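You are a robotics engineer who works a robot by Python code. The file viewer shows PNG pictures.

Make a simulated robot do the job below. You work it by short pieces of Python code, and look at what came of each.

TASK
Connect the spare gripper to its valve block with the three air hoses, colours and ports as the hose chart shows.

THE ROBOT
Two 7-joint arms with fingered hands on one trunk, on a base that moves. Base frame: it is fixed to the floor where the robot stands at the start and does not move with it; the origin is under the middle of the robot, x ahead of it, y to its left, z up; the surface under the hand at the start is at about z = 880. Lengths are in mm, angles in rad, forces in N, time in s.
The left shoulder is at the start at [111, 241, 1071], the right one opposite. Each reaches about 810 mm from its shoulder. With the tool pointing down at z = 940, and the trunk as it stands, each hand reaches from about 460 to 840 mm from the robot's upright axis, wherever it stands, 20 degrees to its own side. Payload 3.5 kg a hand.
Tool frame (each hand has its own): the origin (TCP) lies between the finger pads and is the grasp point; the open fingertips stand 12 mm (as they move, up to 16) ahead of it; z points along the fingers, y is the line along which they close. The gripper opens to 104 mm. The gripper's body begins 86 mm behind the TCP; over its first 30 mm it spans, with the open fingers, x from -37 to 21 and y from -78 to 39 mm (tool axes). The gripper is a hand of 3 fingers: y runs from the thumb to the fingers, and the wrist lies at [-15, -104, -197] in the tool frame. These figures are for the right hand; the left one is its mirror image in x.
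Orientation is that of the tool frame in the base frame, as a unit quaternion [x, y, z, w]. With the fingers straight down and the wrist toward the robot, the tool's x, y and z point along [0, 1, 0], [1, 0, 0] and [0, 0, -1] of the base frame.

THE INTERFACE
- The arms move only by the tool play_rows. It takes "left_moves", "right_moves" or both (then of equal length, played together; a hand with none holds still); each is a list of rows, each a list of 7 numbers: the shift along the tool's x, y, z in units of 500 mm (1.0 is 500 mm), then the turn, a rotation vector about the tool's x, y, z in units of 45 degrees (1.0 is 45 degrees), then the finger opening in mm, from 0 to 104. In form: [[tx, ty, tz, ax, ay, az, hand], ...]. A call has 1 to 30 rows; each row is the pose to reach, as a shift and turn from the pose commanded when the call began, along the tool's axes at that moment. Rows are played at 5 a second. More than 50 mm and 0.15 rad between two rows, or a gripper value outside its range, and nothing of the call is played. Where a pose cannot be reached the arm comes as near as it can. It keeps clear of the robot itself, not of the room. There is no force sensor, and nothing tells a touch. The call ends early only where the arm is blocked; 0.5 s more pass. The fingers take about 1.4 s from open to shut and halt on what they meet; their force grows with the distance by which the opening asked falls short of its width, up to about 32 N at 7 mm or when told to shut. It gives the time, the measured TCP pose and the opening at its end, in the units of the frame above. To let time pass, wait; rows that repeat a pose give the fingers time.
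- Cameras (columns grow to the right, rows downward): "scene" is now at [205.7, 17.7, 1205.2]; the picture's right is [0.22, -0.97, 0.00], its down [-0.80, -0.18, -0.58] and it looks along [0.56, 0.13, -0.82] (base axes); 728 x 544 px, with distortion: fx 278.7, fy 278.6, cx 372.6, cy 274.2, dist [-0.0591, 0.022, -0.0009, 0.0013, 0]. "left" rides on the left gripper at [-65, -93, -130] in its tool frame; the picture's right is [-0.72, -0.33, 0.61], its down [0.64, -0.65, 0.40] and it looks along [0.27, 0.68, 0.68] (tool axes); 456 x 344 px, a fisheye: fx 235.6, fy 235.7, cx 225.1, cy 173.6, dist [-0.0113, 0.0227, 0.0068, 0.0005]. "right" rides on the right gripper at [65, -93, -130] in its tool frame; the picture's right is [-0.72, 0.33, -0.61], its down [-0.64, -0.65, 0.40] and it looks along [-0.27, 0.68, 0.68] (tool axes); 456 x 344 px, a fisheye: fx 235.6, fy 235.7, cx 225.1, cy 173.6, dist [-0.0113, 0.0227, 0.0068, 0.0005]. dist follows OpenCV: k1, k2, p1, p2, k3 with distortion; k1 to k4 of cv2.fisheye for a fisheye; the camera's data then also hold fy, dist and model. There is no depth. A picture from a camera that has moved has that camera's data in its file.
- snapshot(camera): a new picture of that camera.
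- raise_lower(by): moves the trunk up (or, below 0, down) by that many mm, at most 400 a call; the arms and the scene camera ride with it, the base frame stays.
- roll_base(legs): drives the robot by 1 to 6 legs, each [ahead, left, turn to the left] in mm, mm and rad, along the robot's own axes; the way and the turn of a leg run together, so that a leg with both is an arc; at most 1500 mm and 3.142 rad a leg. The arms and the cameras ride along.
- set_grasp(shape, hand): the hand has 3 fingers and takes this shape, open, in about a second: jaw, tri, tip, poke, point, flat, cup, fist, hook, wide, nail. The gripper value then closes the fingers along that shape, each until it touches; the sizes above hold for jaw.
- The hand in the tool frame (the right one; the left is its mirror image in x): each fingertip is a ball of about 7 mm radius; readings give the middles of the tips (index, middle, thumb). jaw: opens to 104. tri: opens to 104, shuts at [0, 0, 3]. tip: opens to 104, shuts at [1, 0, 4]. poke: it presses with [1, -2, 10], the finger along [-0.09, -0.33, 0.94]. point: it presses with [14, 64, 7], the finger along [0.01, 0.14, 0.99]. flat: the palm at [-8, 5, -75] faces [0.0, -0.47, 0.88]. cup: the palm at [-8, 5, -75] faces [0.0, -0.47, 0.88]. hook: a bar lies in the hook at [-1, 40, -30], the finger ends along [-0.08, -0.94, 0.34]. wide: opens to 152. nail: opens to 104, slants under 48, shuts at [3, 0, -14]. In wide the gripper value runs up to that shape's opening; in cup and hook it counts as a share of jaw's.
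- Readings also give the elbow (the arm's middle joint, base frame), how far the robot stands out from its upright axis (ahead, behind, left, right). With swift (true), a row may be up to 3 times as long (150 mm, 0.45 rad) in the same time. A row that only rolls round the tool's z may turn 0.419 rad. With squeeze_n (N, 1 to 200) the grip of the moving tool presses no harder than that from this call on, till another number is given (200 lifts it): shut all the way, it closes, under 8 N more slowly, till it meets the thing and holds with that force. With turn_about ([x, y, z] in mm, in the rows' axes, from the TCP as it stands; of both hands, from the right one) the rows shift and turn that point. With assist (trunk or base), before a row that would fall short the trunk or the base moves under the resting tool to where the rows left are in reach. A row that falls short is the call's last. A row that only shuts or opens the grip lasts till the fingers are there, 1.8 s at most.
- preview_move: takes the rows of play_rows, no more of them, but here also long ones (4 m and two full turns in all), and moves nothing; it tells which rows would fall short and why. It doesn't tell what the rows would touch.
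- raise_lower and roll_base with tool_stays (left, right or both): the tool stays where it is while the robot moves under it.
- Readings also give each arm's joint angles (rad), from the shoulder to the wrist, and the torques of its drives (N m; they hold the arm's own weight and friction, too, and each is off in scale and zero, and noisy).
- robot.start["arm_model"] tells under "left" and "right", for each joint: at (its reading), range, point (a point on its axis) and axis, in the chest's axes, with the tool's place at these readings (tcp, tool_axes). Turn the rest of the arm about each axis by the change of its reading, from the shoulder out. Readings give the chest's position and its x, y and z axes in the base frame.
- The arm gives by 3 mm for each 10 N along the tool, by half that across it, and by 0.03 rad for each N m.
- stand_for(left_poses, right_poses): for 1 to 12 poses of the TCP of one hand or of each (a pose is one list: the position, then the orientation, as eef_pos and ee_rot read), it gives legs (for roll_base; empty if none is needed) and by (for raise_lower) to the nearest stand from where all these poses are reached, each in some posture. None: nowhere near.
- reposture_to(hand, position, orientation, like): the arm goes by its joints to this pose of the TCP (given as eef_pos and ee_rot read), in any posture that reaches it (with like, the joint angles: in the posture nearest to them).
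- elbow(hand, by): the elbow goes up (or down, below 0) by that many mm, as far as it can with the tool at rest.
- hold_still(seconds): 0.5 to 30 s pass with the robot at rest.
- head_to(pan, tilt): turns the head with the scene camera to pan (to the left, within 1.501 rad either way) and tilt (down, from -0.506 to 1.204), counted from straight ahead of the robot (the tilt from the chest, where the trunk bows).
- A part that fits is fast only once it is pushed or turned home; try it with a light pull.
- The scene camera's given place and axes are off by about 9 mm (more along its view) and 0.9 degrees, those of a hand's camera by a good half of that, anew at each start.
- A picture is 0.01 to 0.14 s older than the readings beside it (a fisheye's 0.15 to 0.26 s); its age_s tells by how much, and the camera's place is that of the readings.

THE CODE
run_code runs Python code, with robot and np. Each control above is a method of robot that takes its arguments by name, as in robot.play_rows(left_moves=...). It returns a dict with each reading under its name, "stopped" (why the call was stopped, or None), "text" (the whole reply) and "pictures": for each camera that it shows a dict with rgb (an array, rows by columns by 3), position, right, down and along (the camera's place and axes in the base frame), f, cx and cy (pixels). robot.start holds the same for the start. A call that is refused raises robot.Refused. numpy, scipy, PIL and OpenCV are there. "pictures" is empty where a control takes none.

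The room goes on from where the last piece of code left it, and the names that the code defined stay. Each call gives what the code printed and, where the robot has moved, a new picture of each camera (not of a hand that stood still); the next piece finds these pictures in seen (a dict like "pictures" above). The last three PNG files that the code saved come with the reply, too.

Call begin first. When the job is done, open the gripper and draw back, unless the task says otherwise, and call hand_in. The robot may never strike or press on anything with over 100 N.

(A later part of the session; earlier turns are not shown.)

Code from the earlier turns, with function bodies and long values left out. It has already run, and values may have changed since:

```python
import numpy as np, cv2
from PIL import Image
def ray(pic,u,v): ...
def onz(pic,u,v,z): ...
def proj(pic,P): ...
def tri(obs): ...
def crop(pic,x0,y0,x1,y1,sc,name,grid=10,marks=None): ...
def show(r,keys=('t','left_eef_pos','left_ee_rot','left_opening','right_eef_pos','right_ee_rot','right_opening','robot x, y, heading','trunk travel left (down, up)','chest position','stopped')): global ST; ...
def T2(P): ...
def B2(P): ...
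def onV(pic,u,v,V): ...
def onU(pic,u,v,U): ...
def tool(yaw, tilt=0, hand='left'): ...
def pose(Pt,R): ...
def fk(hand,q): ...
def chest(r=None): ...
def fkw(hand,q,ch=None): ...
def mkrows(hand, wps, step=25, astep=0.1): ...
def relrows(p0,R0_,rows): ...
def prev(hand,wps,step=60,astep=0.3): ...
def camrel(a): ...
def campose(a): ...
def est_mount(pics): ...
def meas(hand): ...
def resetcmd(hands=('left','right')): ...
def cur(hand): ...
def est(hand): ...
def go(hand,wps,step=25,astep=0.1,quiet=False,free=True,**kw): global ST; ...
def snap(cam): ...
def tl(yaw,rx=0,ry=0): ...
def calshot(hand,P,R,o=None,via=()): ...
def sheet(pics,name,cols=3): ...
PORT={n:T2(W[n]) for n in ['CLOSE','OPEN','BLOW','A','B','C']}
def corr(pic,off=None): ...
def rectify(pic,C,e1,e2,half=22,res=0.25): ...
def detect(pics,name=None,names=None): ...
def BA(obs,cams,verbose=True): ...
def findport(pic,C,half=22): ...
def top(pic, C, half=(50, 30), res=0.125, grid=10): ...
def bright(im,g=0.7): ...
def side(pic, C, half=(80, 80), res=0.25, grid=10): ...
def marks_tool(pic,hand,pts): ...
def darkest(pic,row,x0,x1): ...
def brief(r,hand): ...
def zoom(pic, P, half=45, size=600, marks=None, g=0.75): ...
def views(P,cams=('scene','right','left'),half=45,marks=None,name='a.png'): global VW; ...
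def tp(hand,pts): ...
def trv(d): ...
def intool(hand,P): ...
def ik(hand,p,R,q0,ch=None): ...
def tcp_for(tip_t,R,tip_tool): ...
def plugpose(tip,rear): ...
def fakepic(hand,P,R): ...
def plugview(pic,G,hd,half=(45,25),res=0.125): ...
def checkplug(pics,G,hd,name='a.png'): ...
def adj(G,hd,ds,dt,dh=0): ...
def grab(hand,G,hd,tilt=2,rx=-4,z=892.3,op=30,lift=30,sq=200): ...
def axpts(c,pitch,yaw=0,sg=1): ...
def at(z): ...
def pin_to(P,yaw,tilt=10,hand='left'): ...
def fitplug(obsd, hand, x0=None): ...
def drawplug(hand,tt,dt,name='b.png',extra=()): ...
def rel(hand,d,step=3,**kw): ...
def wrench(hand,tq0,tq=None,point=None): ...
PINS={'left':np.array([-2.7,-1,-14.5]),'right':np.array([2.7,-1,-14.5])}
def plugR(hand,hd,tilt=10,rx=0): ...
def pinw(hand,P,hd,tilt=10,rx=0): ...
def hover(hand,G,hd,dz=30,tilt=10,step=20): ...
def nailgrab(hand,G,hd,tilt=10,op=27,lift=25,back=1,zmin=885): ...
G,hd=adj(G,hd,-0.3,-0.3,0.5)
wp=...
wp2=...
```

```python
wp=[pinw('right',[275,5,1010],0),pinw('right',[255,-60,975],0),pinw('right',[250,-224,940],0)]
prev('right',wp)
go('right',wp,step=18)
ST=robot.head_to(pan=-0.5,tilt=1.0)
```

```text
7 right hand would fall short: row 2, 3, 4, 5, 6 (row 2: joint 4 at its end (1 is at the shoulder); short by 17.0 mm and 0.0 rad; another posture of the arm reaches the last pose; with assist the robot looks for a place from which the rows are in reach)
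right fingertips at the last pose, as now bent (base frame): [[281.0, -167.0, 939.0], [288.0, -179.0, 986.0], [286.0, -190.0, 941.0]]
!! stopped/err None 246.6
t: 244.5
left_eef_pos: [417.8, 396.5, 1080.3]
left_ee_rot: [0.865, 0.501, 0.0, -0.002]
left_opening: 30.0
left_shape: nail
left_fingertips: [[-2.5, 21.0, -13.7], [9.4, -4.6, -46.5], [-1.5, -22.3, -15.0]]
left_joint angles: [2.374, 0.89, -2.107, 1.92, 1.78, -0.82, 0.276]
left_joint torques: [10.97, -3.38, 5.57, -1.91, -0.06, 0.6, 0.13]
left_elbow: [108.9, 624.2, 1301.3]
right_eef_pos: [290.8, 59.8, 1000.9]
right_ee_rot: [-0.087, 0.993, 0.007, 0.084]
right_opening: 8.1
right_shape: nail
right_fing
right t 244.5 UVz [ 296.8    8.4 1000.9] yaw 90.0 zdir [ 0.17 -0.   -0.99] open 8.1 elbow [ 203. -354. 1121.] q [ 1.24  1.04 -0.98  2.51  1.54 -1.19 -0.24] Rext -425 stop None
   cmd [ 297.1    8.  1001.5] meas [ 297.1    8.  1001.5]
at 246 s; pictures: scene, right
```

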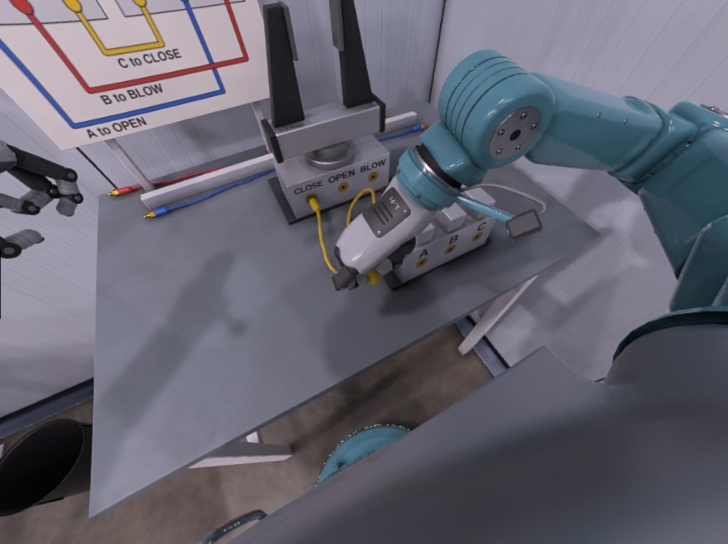

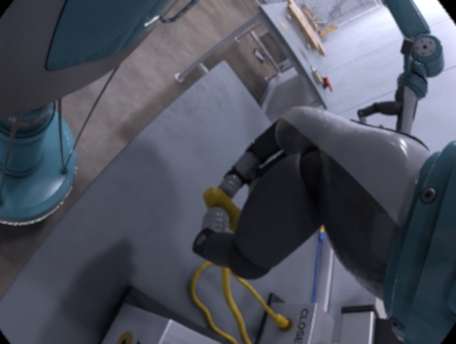

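```python
r=robot.roll_base(legs=[[-110,-40,0]],tool_stays='both');show(r);resetcmd();brief(r,'left');brief(r,'right')
wp=[pinw('right',[265,5,1000],0),pinw('right',[250,-60,975],0),pinw('right',[245,-224,940],0)]
r=prev('right',wp+[pinw('right',[310,-224,930],0)])
if 'every row' in r['text']: go('right',wp,step=18)
ST=robot.head_to(pan=-0.45,tilt=0.8)
```

```text
t: 248.6 | left_eef_pos: [418.8, 394.3, 1079.6] | left_ee_rot: [0.865, 0.501, 0.0, -0.002] | left_opening: 30.0 | right_eef_pos: [290.7, 60.2, 1000.9] | right_ee_rot: [-0.089, 0.993, 0.007, 0.084] | right_opening: 8.1 | robot x, y, heading: [-153.8, 66.6, 0.173] | trunk travel left (down, up): [-280.0, 474.0] | chest position: [-101.5, 78.9, 1185.0] | stopped: None
left t 248.6 UVz [ 480.9  315.6 1079.6] yaw -39.8 zdir [-0.  0. -1.] open 30.0 elbow [ 156.  514. 1277.] q [ 2.15  0.72 -1.98  1.34  2.02 -0.91 -0.19] Rext -409 stop None
right t 248.6 UVz [ 296.7    8.8 1000.9] yaw 90.2 zdir [ 0.17 -0.   -0.99] open 8.1 elbow [ 156. -334. 1109.] q [ 1.35  0.75 -1.07  2.06  1.53 -1.25 -0.42] Rext -409 stop None
8 every row is in reach
right fingertips at the last pose, as now bent (base frame): [[341.0, -157.0, 930.0], [347.0, -169.0, 976.0], [346.0, -179.0, 931.0]]
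right t 252.2 UVz [ 248.9 -220.7  927.1] yaw 90.1 zdir [ 0.17  0.   -0.99] open 8.1 elbow [ -23. -444. 1164.] q [ 0.93  1.49 -0.96  2.04  1.99 -1.03 -1.28] Rext -512 stop None
   cmd [ 249.6 -222.1  926.4] meas [ 249.  -221.1  926.7]
at 253 s; pictures: scene, right
```

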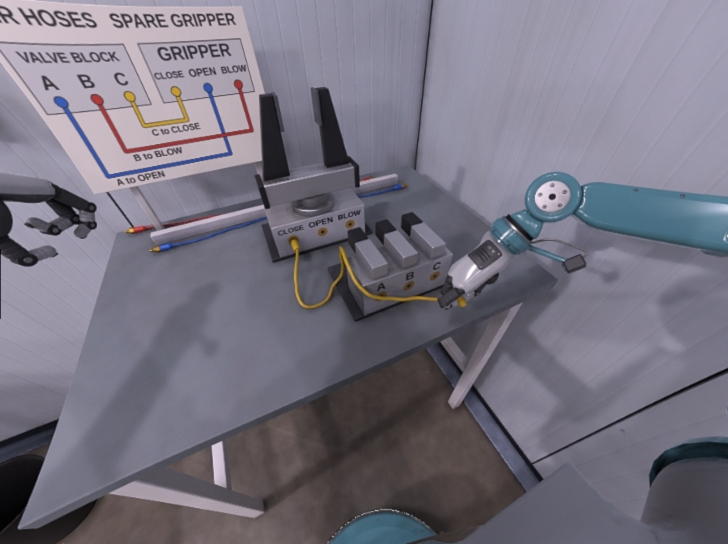

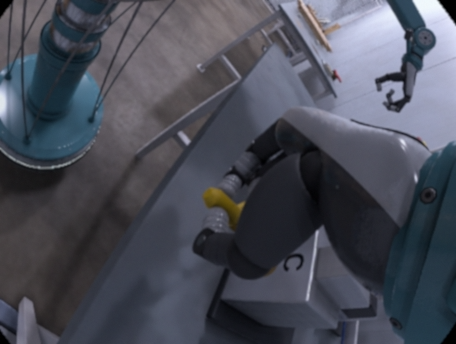

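```python
go('left',[([400,160,1050],tl(-70,-12))])
s=snap('scene');a=snap('left')
crop(s,270,200,500,340,5,'a.png');crop(a,100,0,400,200,4,'b.png')
```

```text
left t 255.4 UVz [ 398.7  161.1 1051.2] yaw -69.8 zdir [ 0.07 -0.19 -0.98] open 30.0 elbow [ 177.  505. 1237.] q [ 1.96  0.69 -1.79  1.66  2.09 -0.69 -0.46] Rext -512 stop None
   cmd [ 399.   160.5 1050.4] meas [ 398.   161.  1050.8]
at 255 s; pictures: scene, left, a.png, b.png
```

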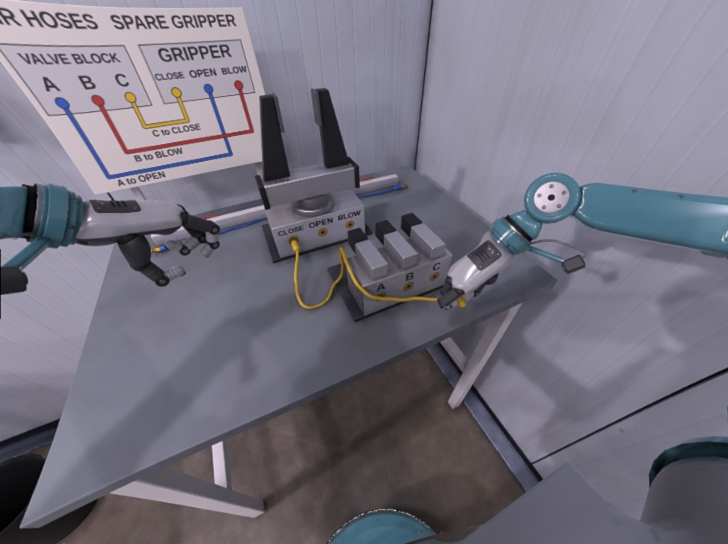

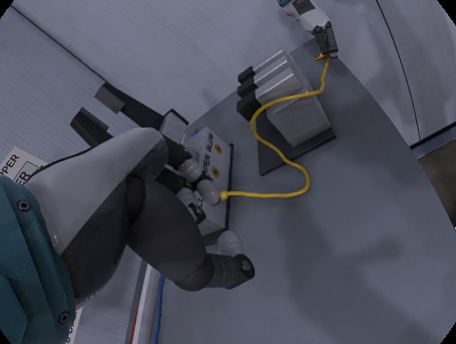

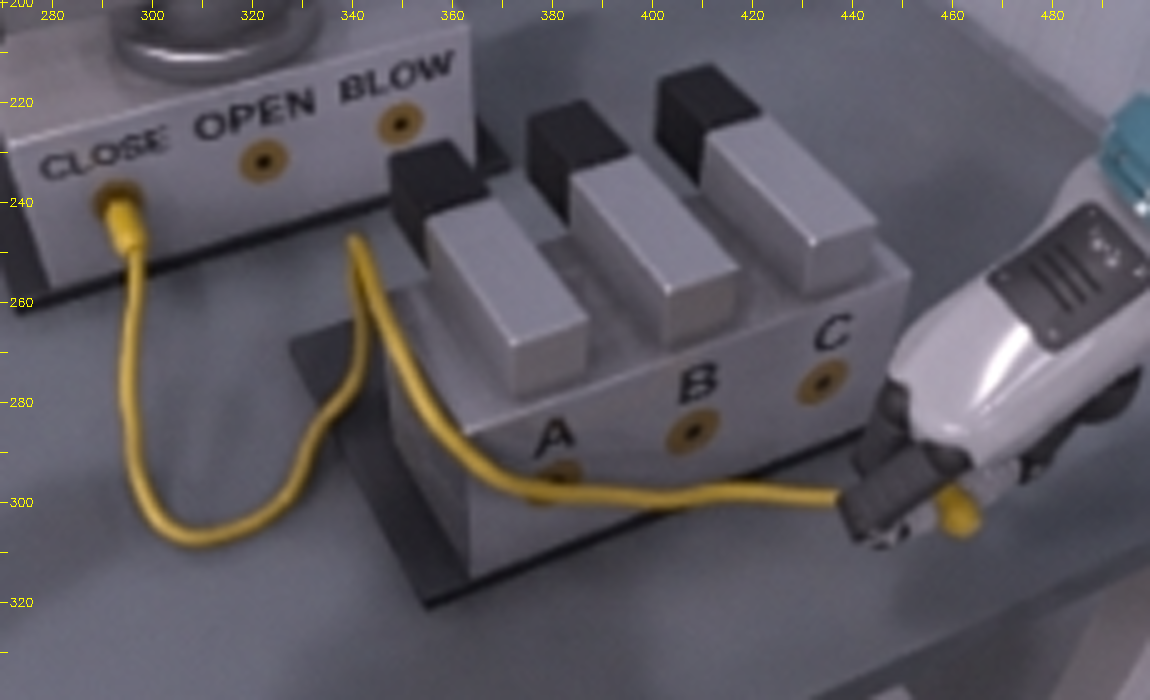

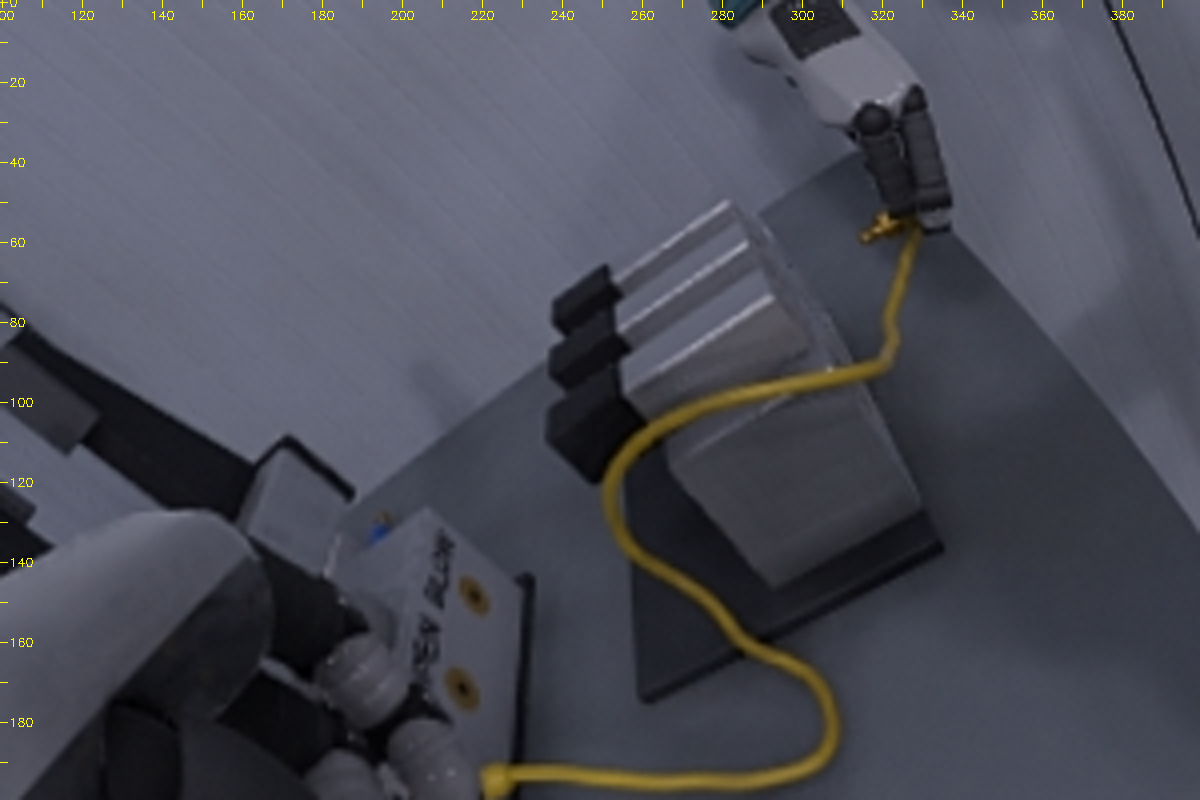

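```python
r=robot.roll_base(legs=[[-50,50,0]],tool_stays='both');ST=r;resetcmd();brief(r,'right')
wp=[pinw('right',[190,-130,925],0),pinw('right',[150,-40,900],0),pinw('right',[110,-90,885],0),pinw('right',[130,-200,885],0)]
r=prev('right',wp)
if 'every row' in r['text']: go('right',wp,step=18)
```

```text
right t 257.5 UVz [ 251.5 -221.3  928. ] yaw 90.1 zdir [ 0.17  0.   -0.99] open 8.1 elbow [ -38. -386. 1143.] q [ 1.03  1.37 -0.98  1.73  2.04 -1.2  -1.44] Rext -448 stop None
8 every row is in reach
right fingertips at the last pose, as now bent (base frame): [[159.0, -164.0, 885.0], [165.0, -176.0, 931.0], [164.0, -187.0, 886.0]]
right t 262.7 UVz [ 134.1 -198.9  870.3] yaw 90.1 zdir [ 0.17  0.   -0.99] open 8.1 elbow [-111. -397. 1198.] q [ 0.77  1.69 -1.13  2.13  2.11 -0.75 -1.58] Rext -461 stop None
   cmd [ 134.9 -198.8  870.7] meas [ 134.5 -198.5  870.1]
at 263 s; pictures: scene, right
```

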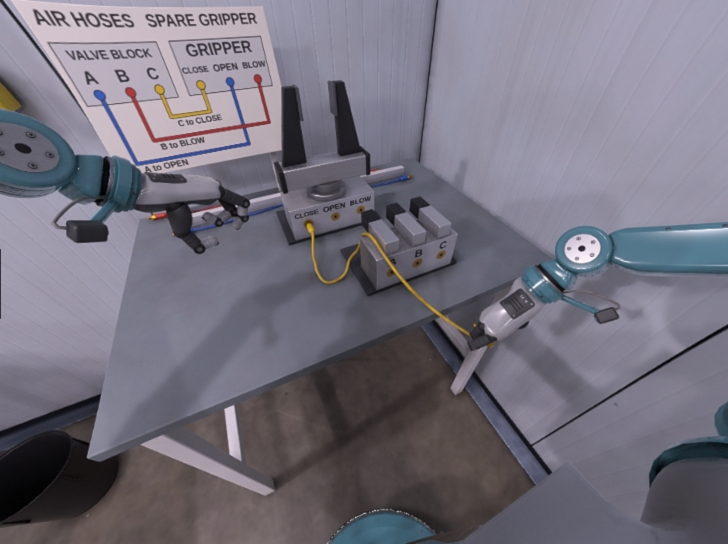

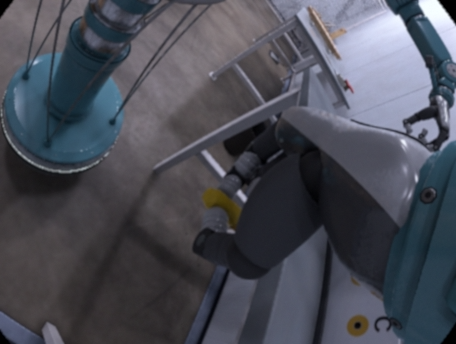

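```python
wp=[pinw('right',[130,-60,890],0),pinw('right',[150,80,890],0),pinw('right',[150,170,885],0)]
r=prev('right',wp)
if 'every row' in r['text']: go('right',wp,step=18)
ST=robot.head_to(pan=-0.3,tilt=0.75)
s=snap('scene');a=snap('left');crop(a,100,0,456,260,3,'b.png')
```

```text
8 every row is in reach
right fingertips at the last pose, as now bent (base frame): [[115.0, 203.0, 885.0], [121.0, 191.0, 931.0], [120.0, 181.0, 886.0]]
right t 267.6 UVz [152.1 172.3 873.1] yaw 90.0 zdir [ 0.17 -0.   -0.99] open 8.0 elbow [ 101. -204. 1004.] q [ 0.99  0.45 -1.27  2.18  0.86 -1.22 -0.09] Rext -265 stop None
   cmd [154.1 171.4 871.7] meas [151.9 172.1 872.6]
at 269 s; pictures: scene, right, b.png
```

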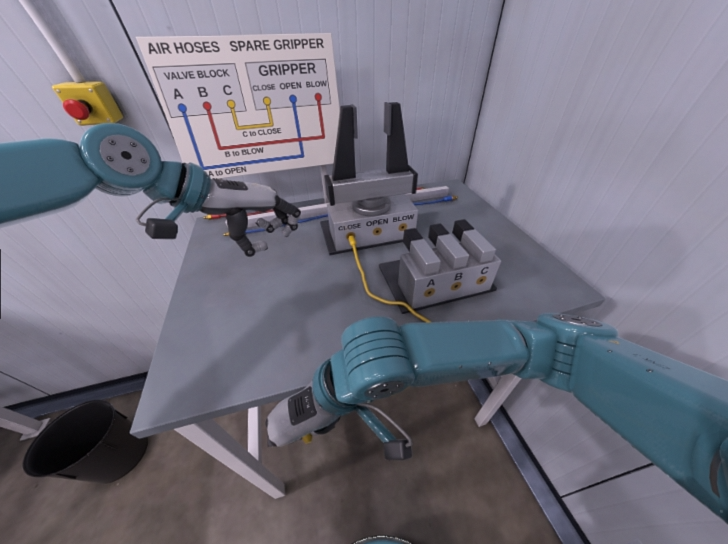

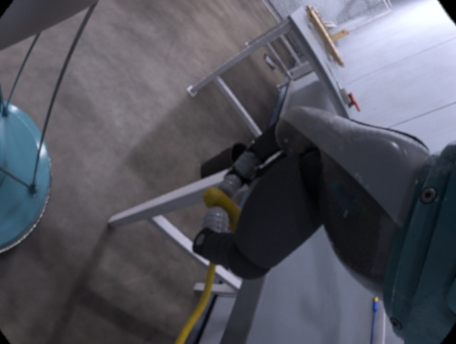

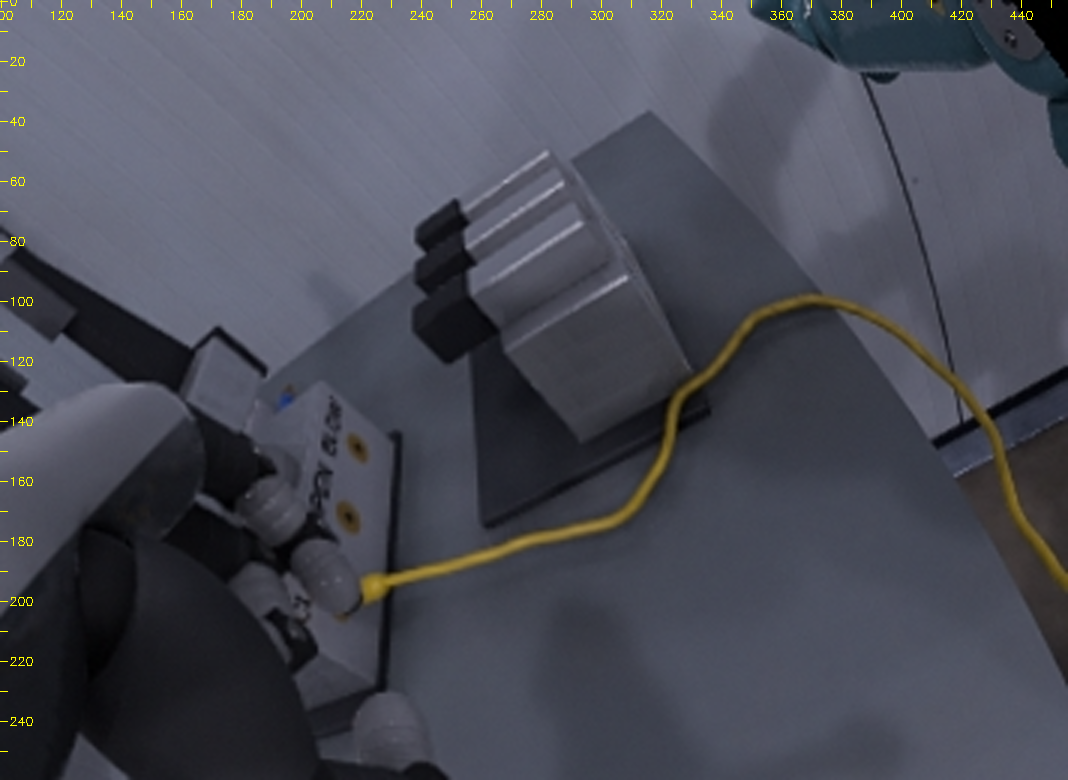

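```python
wp=[pinw('right',[130,40,880],0),pinw('right',[120,-100,875],0),pinw('right',[140,-235,885],0),pinw('right',[190,-235,915],0),pinw('right',[250,-224,930],0)]
r=prev('right',wp)
if 'every row' in r['text']: go('right',wp,step=18)
s=snap('scene');a=snap('left');crop(a,180,0,456,230,4,'b.png');crop(s,330,210,560,380,4,'a.png')
```

```text
12 every row is in reach
right fingertips at the last pose, as now bent (base frame): [[283.0, -168.0, 930.0], [289.0, -180.0, 976.0], [288.0, -190.0, 931.0]]
right t 276.3 UVz [ 255.3 -223.8  917.4] yaw 90.0 zdir [ 0.17 -0.   -0.99] open 8.0 elbow [ -34. -386. 1142.] q [ 1.08  1.36 -1.05  1.69  2.04 -1.18 -1.48] Rext -446 stop None
   cmd [ 255.3 -223.3  916.4] meas [ 255.6 -224.4  917. ]
at 276 s; pictures: scene, right, b.png, a.png
```

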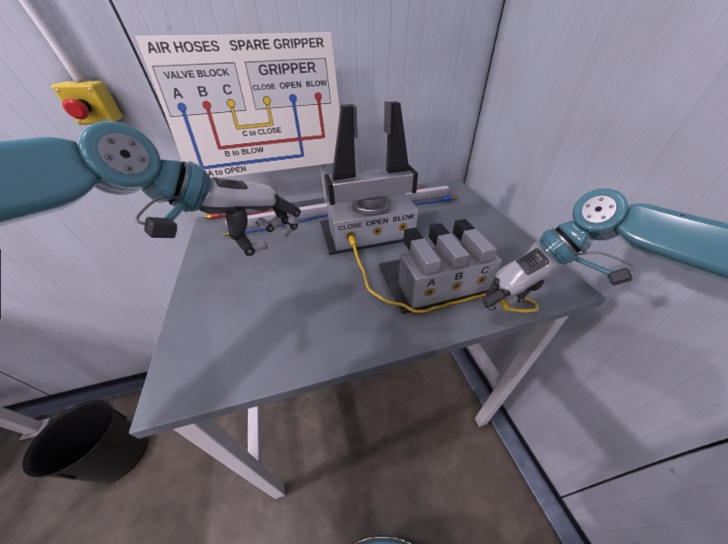

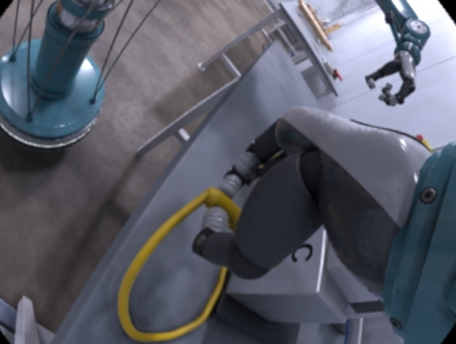

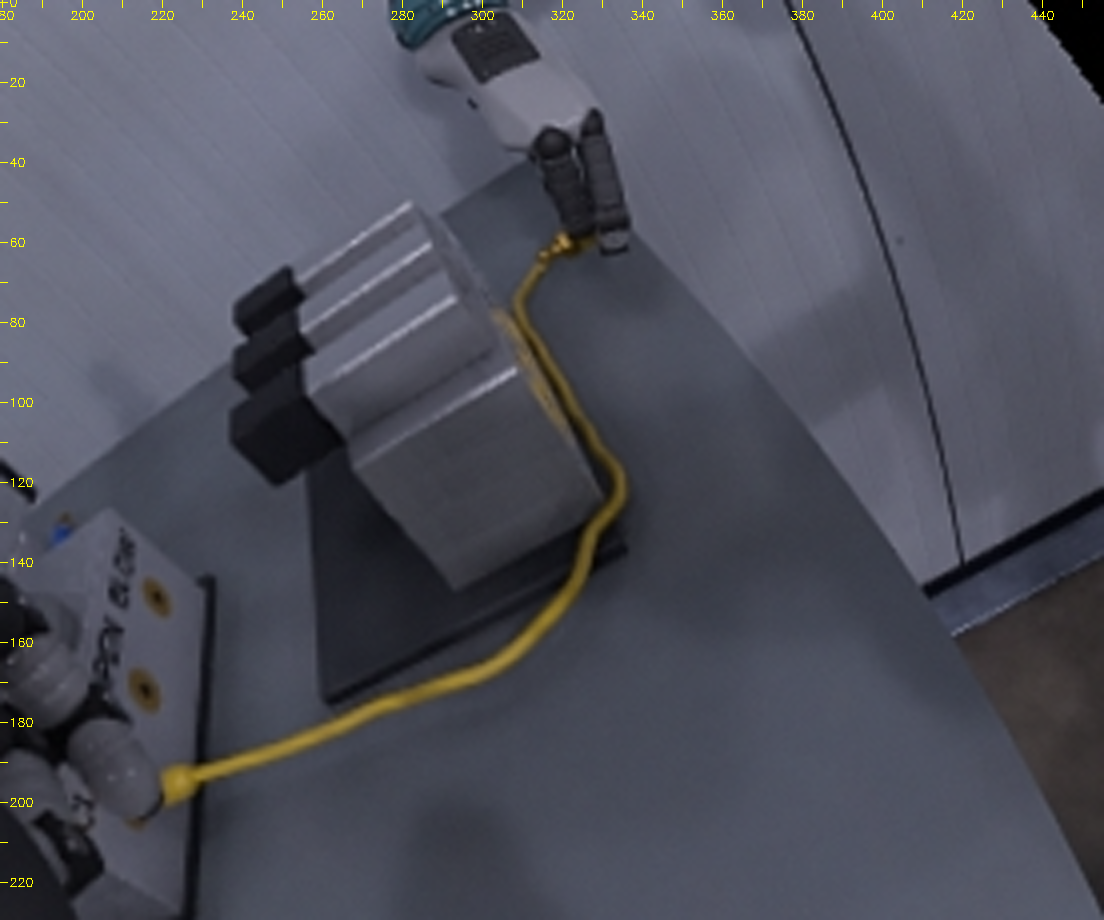

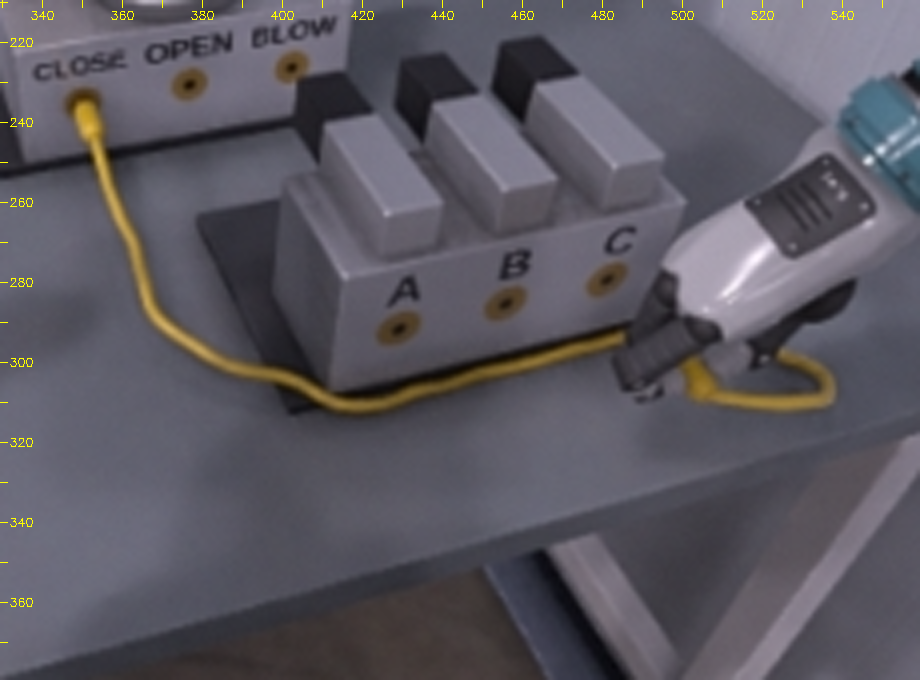

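```python
P_,R_=[392,15,975],tl(-75,-12)
f=fakepic('left',P_,R_);print(T2(f['position']).round(0),proj(f,B2([PORT['A'],PORT['B'],PORT['C']])).round(0).tolist())
go('left',[(P_,R_)])
go('right',[pinw('right',PORT['C']+[-48,0,0],0)],step=8)
ST=robot.hold_still(seconds=0.5)
PIN=PINS['right']
views(PORT['C']+[-25,0,0],cams=('scene','left','right'),marks=[PORT['C']],half=40)
tt0=PINS['right']+np.array([-38*np.cos(np.radians(10)),0,38*np.sin(np.radians(10))]);dt0=np.array([-np.cos(np.radians(10)),0,np.sin(np.radians(10))])
drawplug('right',tt0,dt0,'a.png');print(ST['right_fingertips'])
```

```text
[ 296.  114. 1088.] [[301.0, 125.0], [289.0, 101.0], [280.0, 84.0]]
left t 278.2 UVz [388.4  14.9 976. ] yaw -75.0 zdir [ 0.05 -0.2  -0.98] open 30.0 elbow [ 185.  367. 1185.] q [ 1.72  0.03 -1.74  1.    2.11 -0.66 -0.59] Rext -445 stop None
   cmd [389.9  14.8 975.5] meas [387.8  14.6 976. ]
right t 279.5 UVz [ 278.9 -223.1  914.7] yaw 90.0 zdir [ 0.17 -0.   -0.99] open 8.0 elbow [ -14. -373. 1132.] q [ 1.1   1.27 -1.04  1.59  2.01 -1.22 -1.48] Rext -438 stop None
   cmd [ 278.6 -222.9  915.5] meas [ 278.3 -223.2  915. ]
[[2.7, 9.9, -14.3], [-9.5, -2.1, -58.8], [2.4, -12.0, -14.8]]
at 280 s; pictures: scene, right, left, a.png
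```

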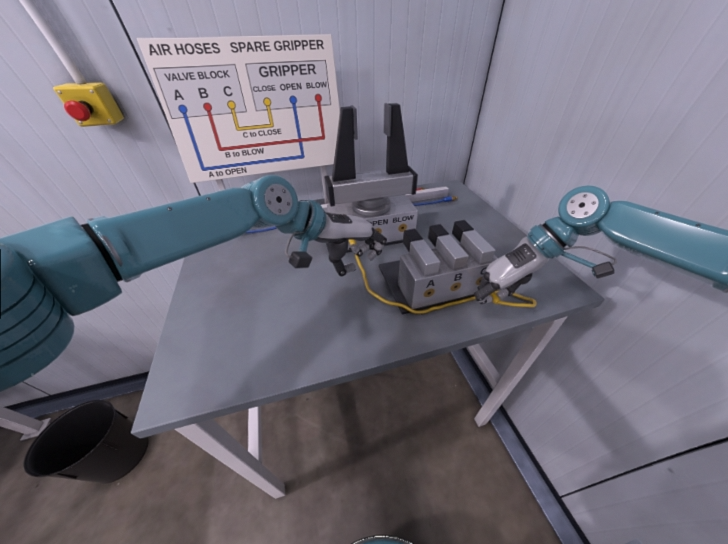

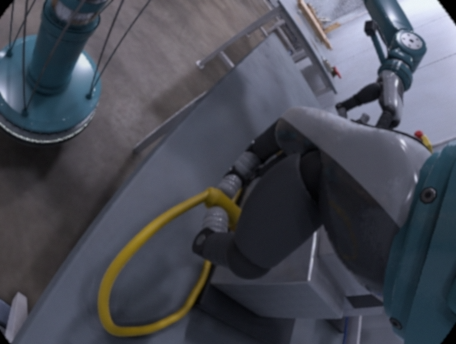

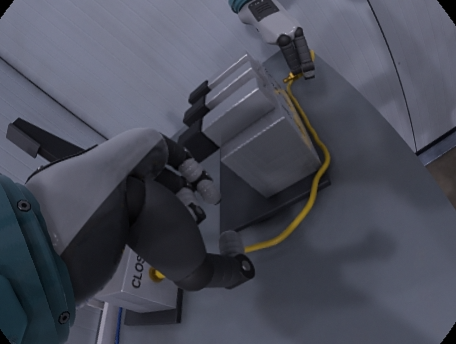

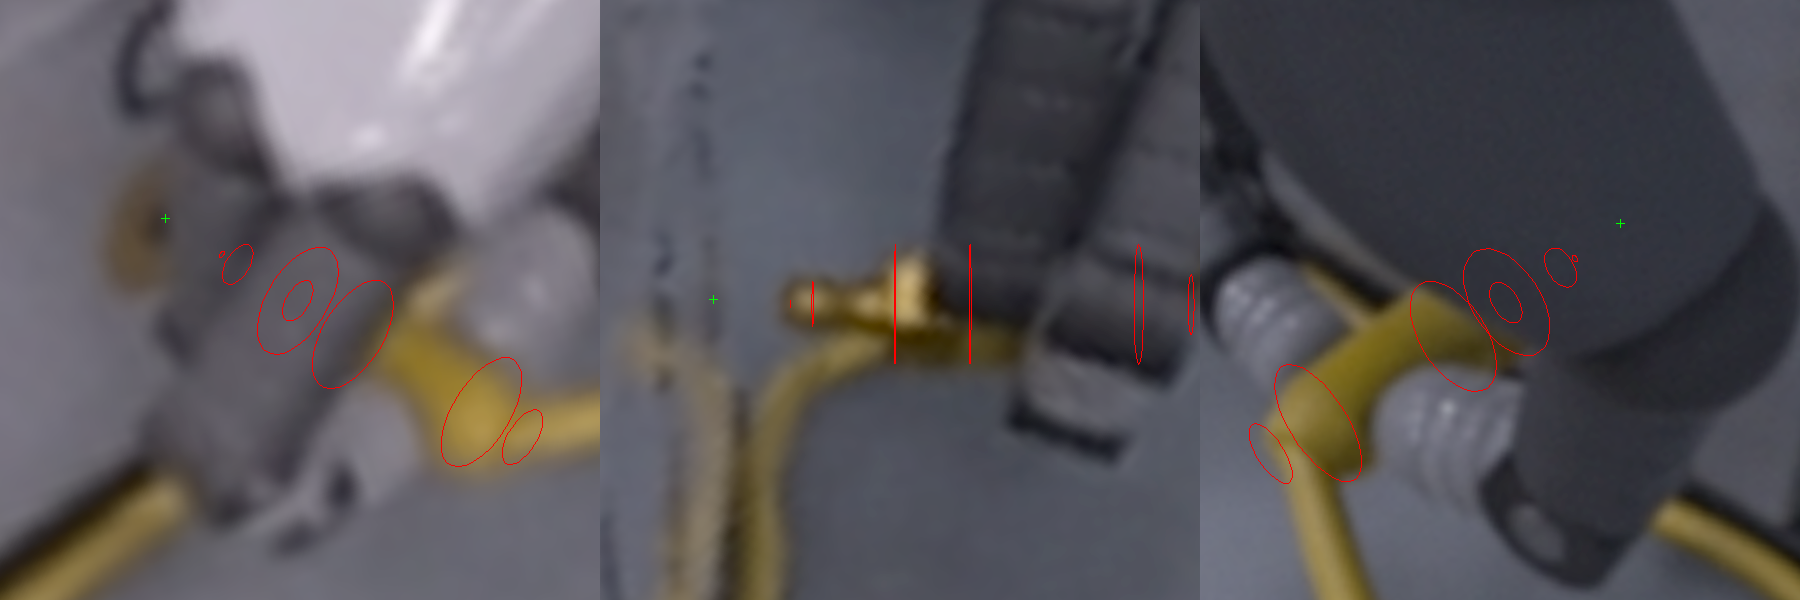

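```python
tt,dt=fitplug(dict(scene=[(46.5,472,420),(None,410,365)],left=[(0,183,303),(14,289,308),(None,400,308)],right=[(46.5,128,420),(None,255,332)]),'right')
drawplug('right',tt,dt);print(PORT['C'])
for c in ('scene',):
    for o in detect([VW[c][0]]): print(o[1],o[2]-proj(corr(VW[c][0]),B2(PORT[o[1]]))[0])
```

```text
tip [ 312.2 -223.5  928.9] +- [0.2 1.1 0.6] yaw,pitch [0.4 1.2] +- [1.6 1. ] res [ 0.6 -1.6 -1.8 -0.3  0.2 -0.6 -0.8  0.1 -1.3  0.8  0.4]
in tool [-35.7  -0.5  -7.9] [-0.988  0.007  0.152]
[ 321.439 -223.787  929.424]
BLOW [ 0.075 -0.01 ]
A [ 0.031 -0.219]
B [-0.079 -0.113]
at 280 s; pictures: b.png
```

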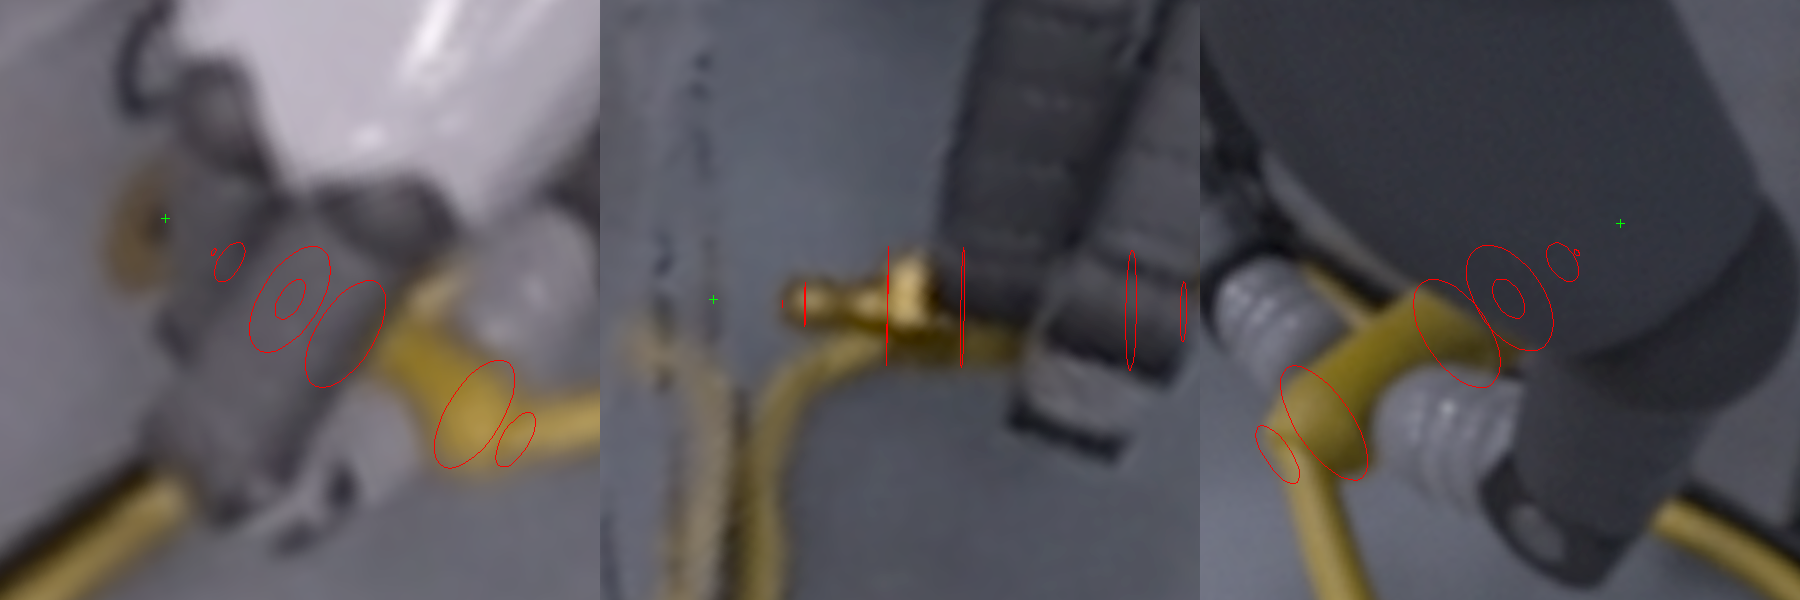

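```python
rel('right',[4,-0.3,0.8],step=2);TQ0=list(ST['right_joint torques'])
rel('right',[10,0,0],step=2.5);wrench('right',TQ0,point=PIN)
views(PORT['C']+[-25,0,0],cams=('scene','left','right'),marks=[PORT['C']],half=40);drawplug('right',tt,dt,'a.png')
```

```text
cmd [ 282.6 -223.2  916.3] meas-cmd [-0.1 -2.1  0.3] open 8.0 [[2.7, 9.9, -14.3], [-9.5, -2.1, -58.8], [2.4, -12.0, -14.8]] tq [9.43, 5.15, 5.64, 0.59, 0.51, 0.14, -0.04]
cmd [ 292.6 -223.2  916.3] meas-cmd [-0.4 -2.2  0.2] open 7.4 [[9.6, 9.5, -12.9], [-9.5, -2.1, -58.8], [3.5, -13.7, -14.9]] tq [9.33, 4.19, 5.36, 1.64, 1.03, 0.4, -0.1]
force by hand (UVz) [ 0.9  3.2 -0.7] res [ 0.1 -1.8  0.9 -0.9 -0.7 -0.3  1.9] | full [-3.13  3.19 -0.84  0.09 -0.79 -0.34]
at 282 s; pictures: scene, right, a.png
```

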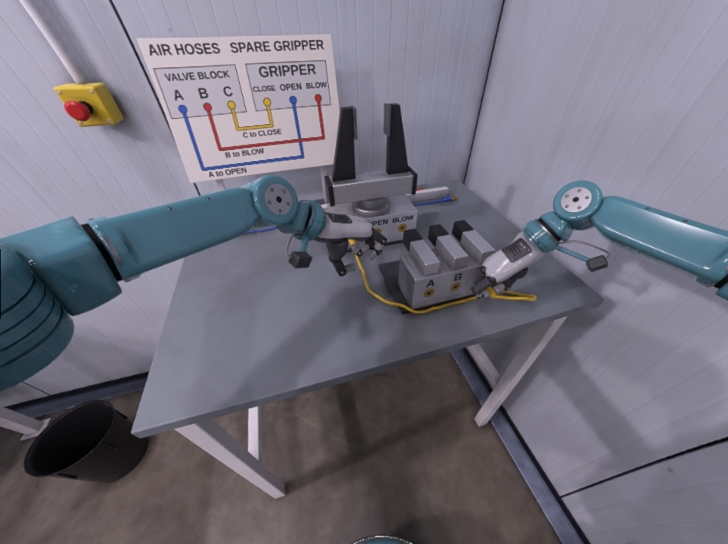

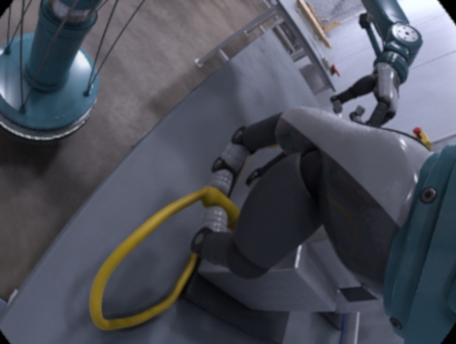

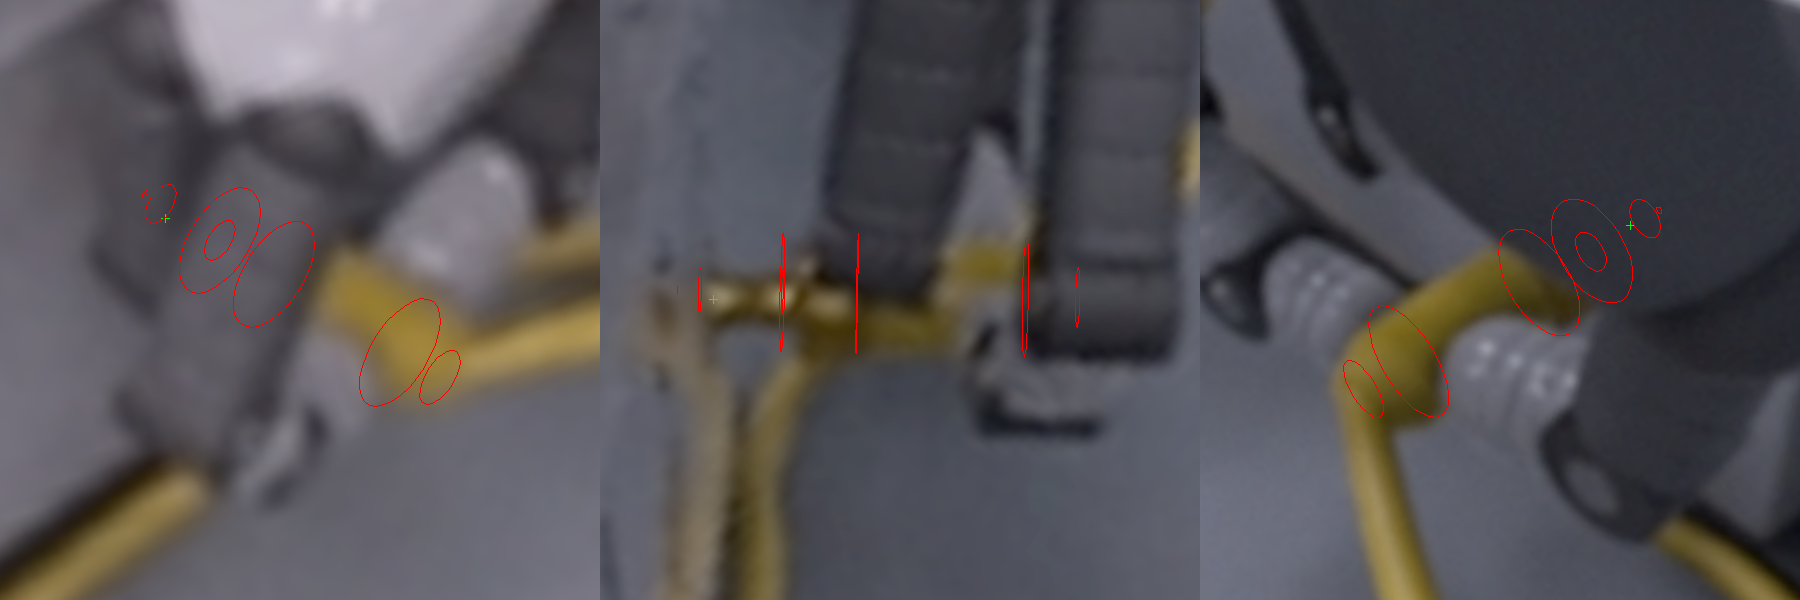

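```python
rel('right',[2,0,0.7],step=1);wrench('right',TQ0,point=PIN)
rel('right',[2,0,0],step=1);wrench('right',TQ0,point=PIN)
views(PORT['C']+[-25,0,0],cams=('scene','left','right'),marks=[PORT['C']],half=40)
```

```text
cmd [ 294.6 -223.2  917. ] meas-cmd [-0.9 -0.3  0.6] open 7.1 [[3.3, 10.0, -12.5], [-9.2, -2.1, -59.3], [2.8, -13.1, -16.1]] tq [11.88, 5.08, 6.89, -0.04, 0.29, 1.04, -0.17]
force by hand (UVz) [ 4.4 -1.   1.6] res [-1.7  0.4  0.9 -0.1  0.3  0.2  0. ] | full [ 5.65 -0.75  1.83 -0.1   0.26  0.14]
cmd [ 296.6 -223.2  917. ] meas-cmd [-1.7 -0.   0.6] open 7.1 [[3.3, 10.0, -12.5], [-9.2, -2.1, -59.3], [2.8, -13.1, -16.1]] tq [11.36, 4.72, 6.77, 0.78, 0.35, 1.18, -0.11]
force by hand (UVz) [4.7 0.4 0.7] res [-1.1 -0.5  0.5 -2.1  1.2 -0.5 -1.4] | full [ 1.86  2.15  1.5  -0.51 -0.52 -0.41]
at 284 s; pictures: scene, right, a.png
```

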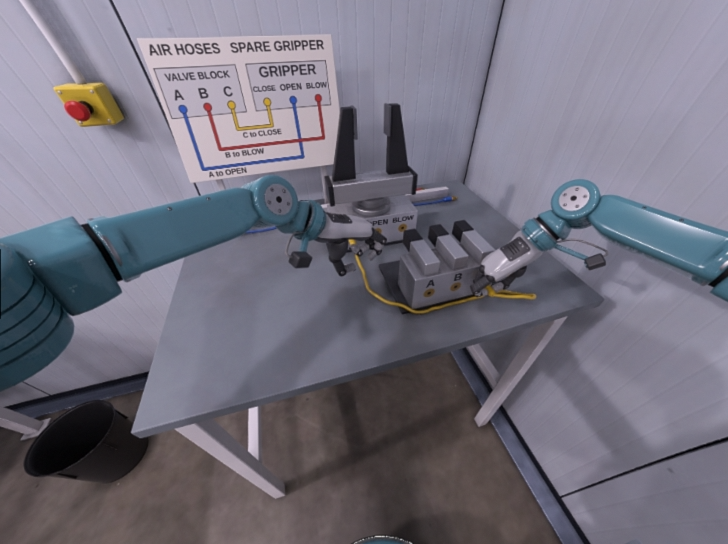

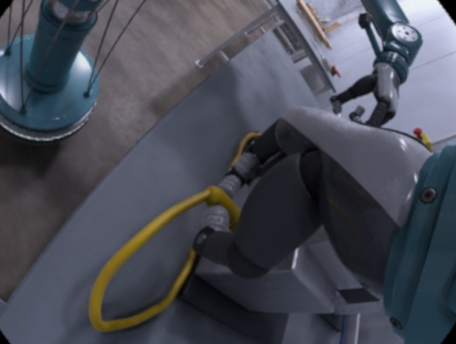

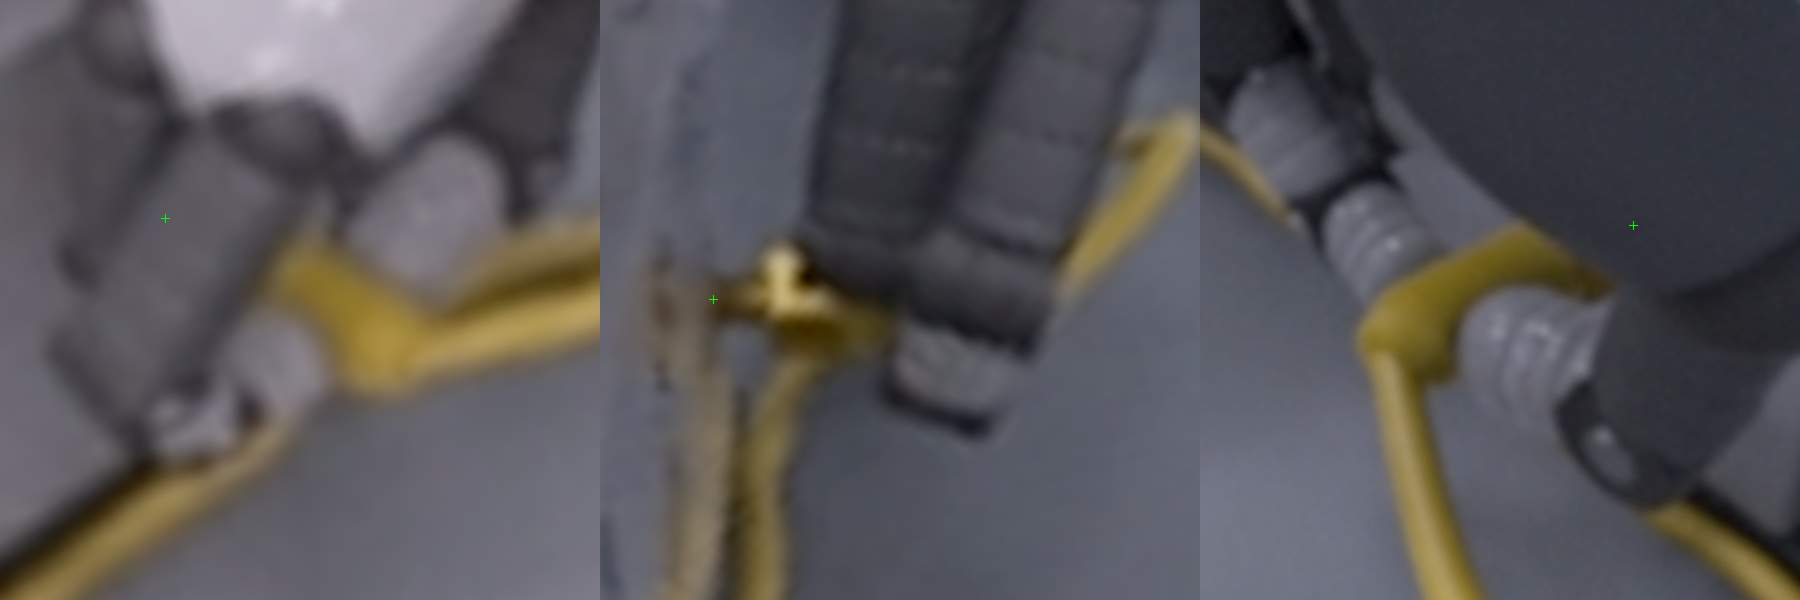

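```python
def look(hand,port,obs):
    return zoom(snap(obs),PORT[port]+[-20,0,0],40,450,marks=[PORT[port]])[0]
zs=[]
for d in (4,3,3,2.5):
    rel('right',[d,0,0],step=1.5);F=wrench('right',TQ0,point=PIN);zs.append(look('right','C','left'))
    if F[0]>22: break
Image.fromarray(np.hstack(zs)).save('a.png')
```

```text
cmd [ 300.6 -223.2  917. ] meas-cmd [-3.9 -0.6  0.4] open 7.1 [[3.3, 10.0, -12.5], [-9.2, -2.1, -59.3], [2.4, -12.3, -15.3]] tq [13.39, 4.63, 8.0, -0.81, -0.08, 2.26, -0.28]
force by hand (UVz) [10.2 -1.4  1.4] res [-1.9  0.5  1.1  0.   0.5 -0.2 -1.7] | full [11.78 -1.    1.6  -0.17  0.32  0.08]
cmd [ 303.6 -223.2  917. ] meas-cmd [-5.   0.1  0.4] open 7.1 [[3.3, 10.0, -12.5], [-9.2, -2.1, -59.3], [4.2, -11.8, -16.2]] tq [14.3, 4.59, 8.75, -1.43, -0.42, 3.02, -0.46]
force by hand (UVz) [14.2 -2.3  1.1] res [-2.   0.6  1.1 -0.2  0.4  0.2 -0.4] | full [15.75 -1.95  1.38 -0.15  0.31  0.14]
cmd [ 306.6 -223.2  917. ] meas-cmd [-4.6  0.1 -0.7] open 7.4 [[2.7, 10.3, -14.4], [-9.2, -2.1, -59.3], [4.2, -11.8, -16.2]] tq [13.4, 4.39, 7.92, -1.11, -0.23, 2.55, -0.34]
force by hand (UVz) [11.8 -1.5  0.3] res [-2.   0.6  1.3  0.4  0.3 -0.1 -1.5] | full [14.01 -1.37  0.44 -0.08  0.44  0.17]
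cmd [ 309.1 -223.2  917. ] meas-cmd [-5.4  0.3  0.4] open 7.4 [[4.0, 9.6, -14.3], [-9.2, -2.1, -59.3], [4.2, -11.8, -16.2]] tq [14.59, 4.47, 8.59, -1.37, -0.46, 3.04, -0.47]
force by hand (UVz) [14.4 -2.3  0.9] res [-2.8  0.8  1.4 -0.3  0.7  0.3 -0.3] | full [16.56 -1.81  1.37 -0.23  0.44  0.21]
at 287 s; pictures: scene, right, a.png
```

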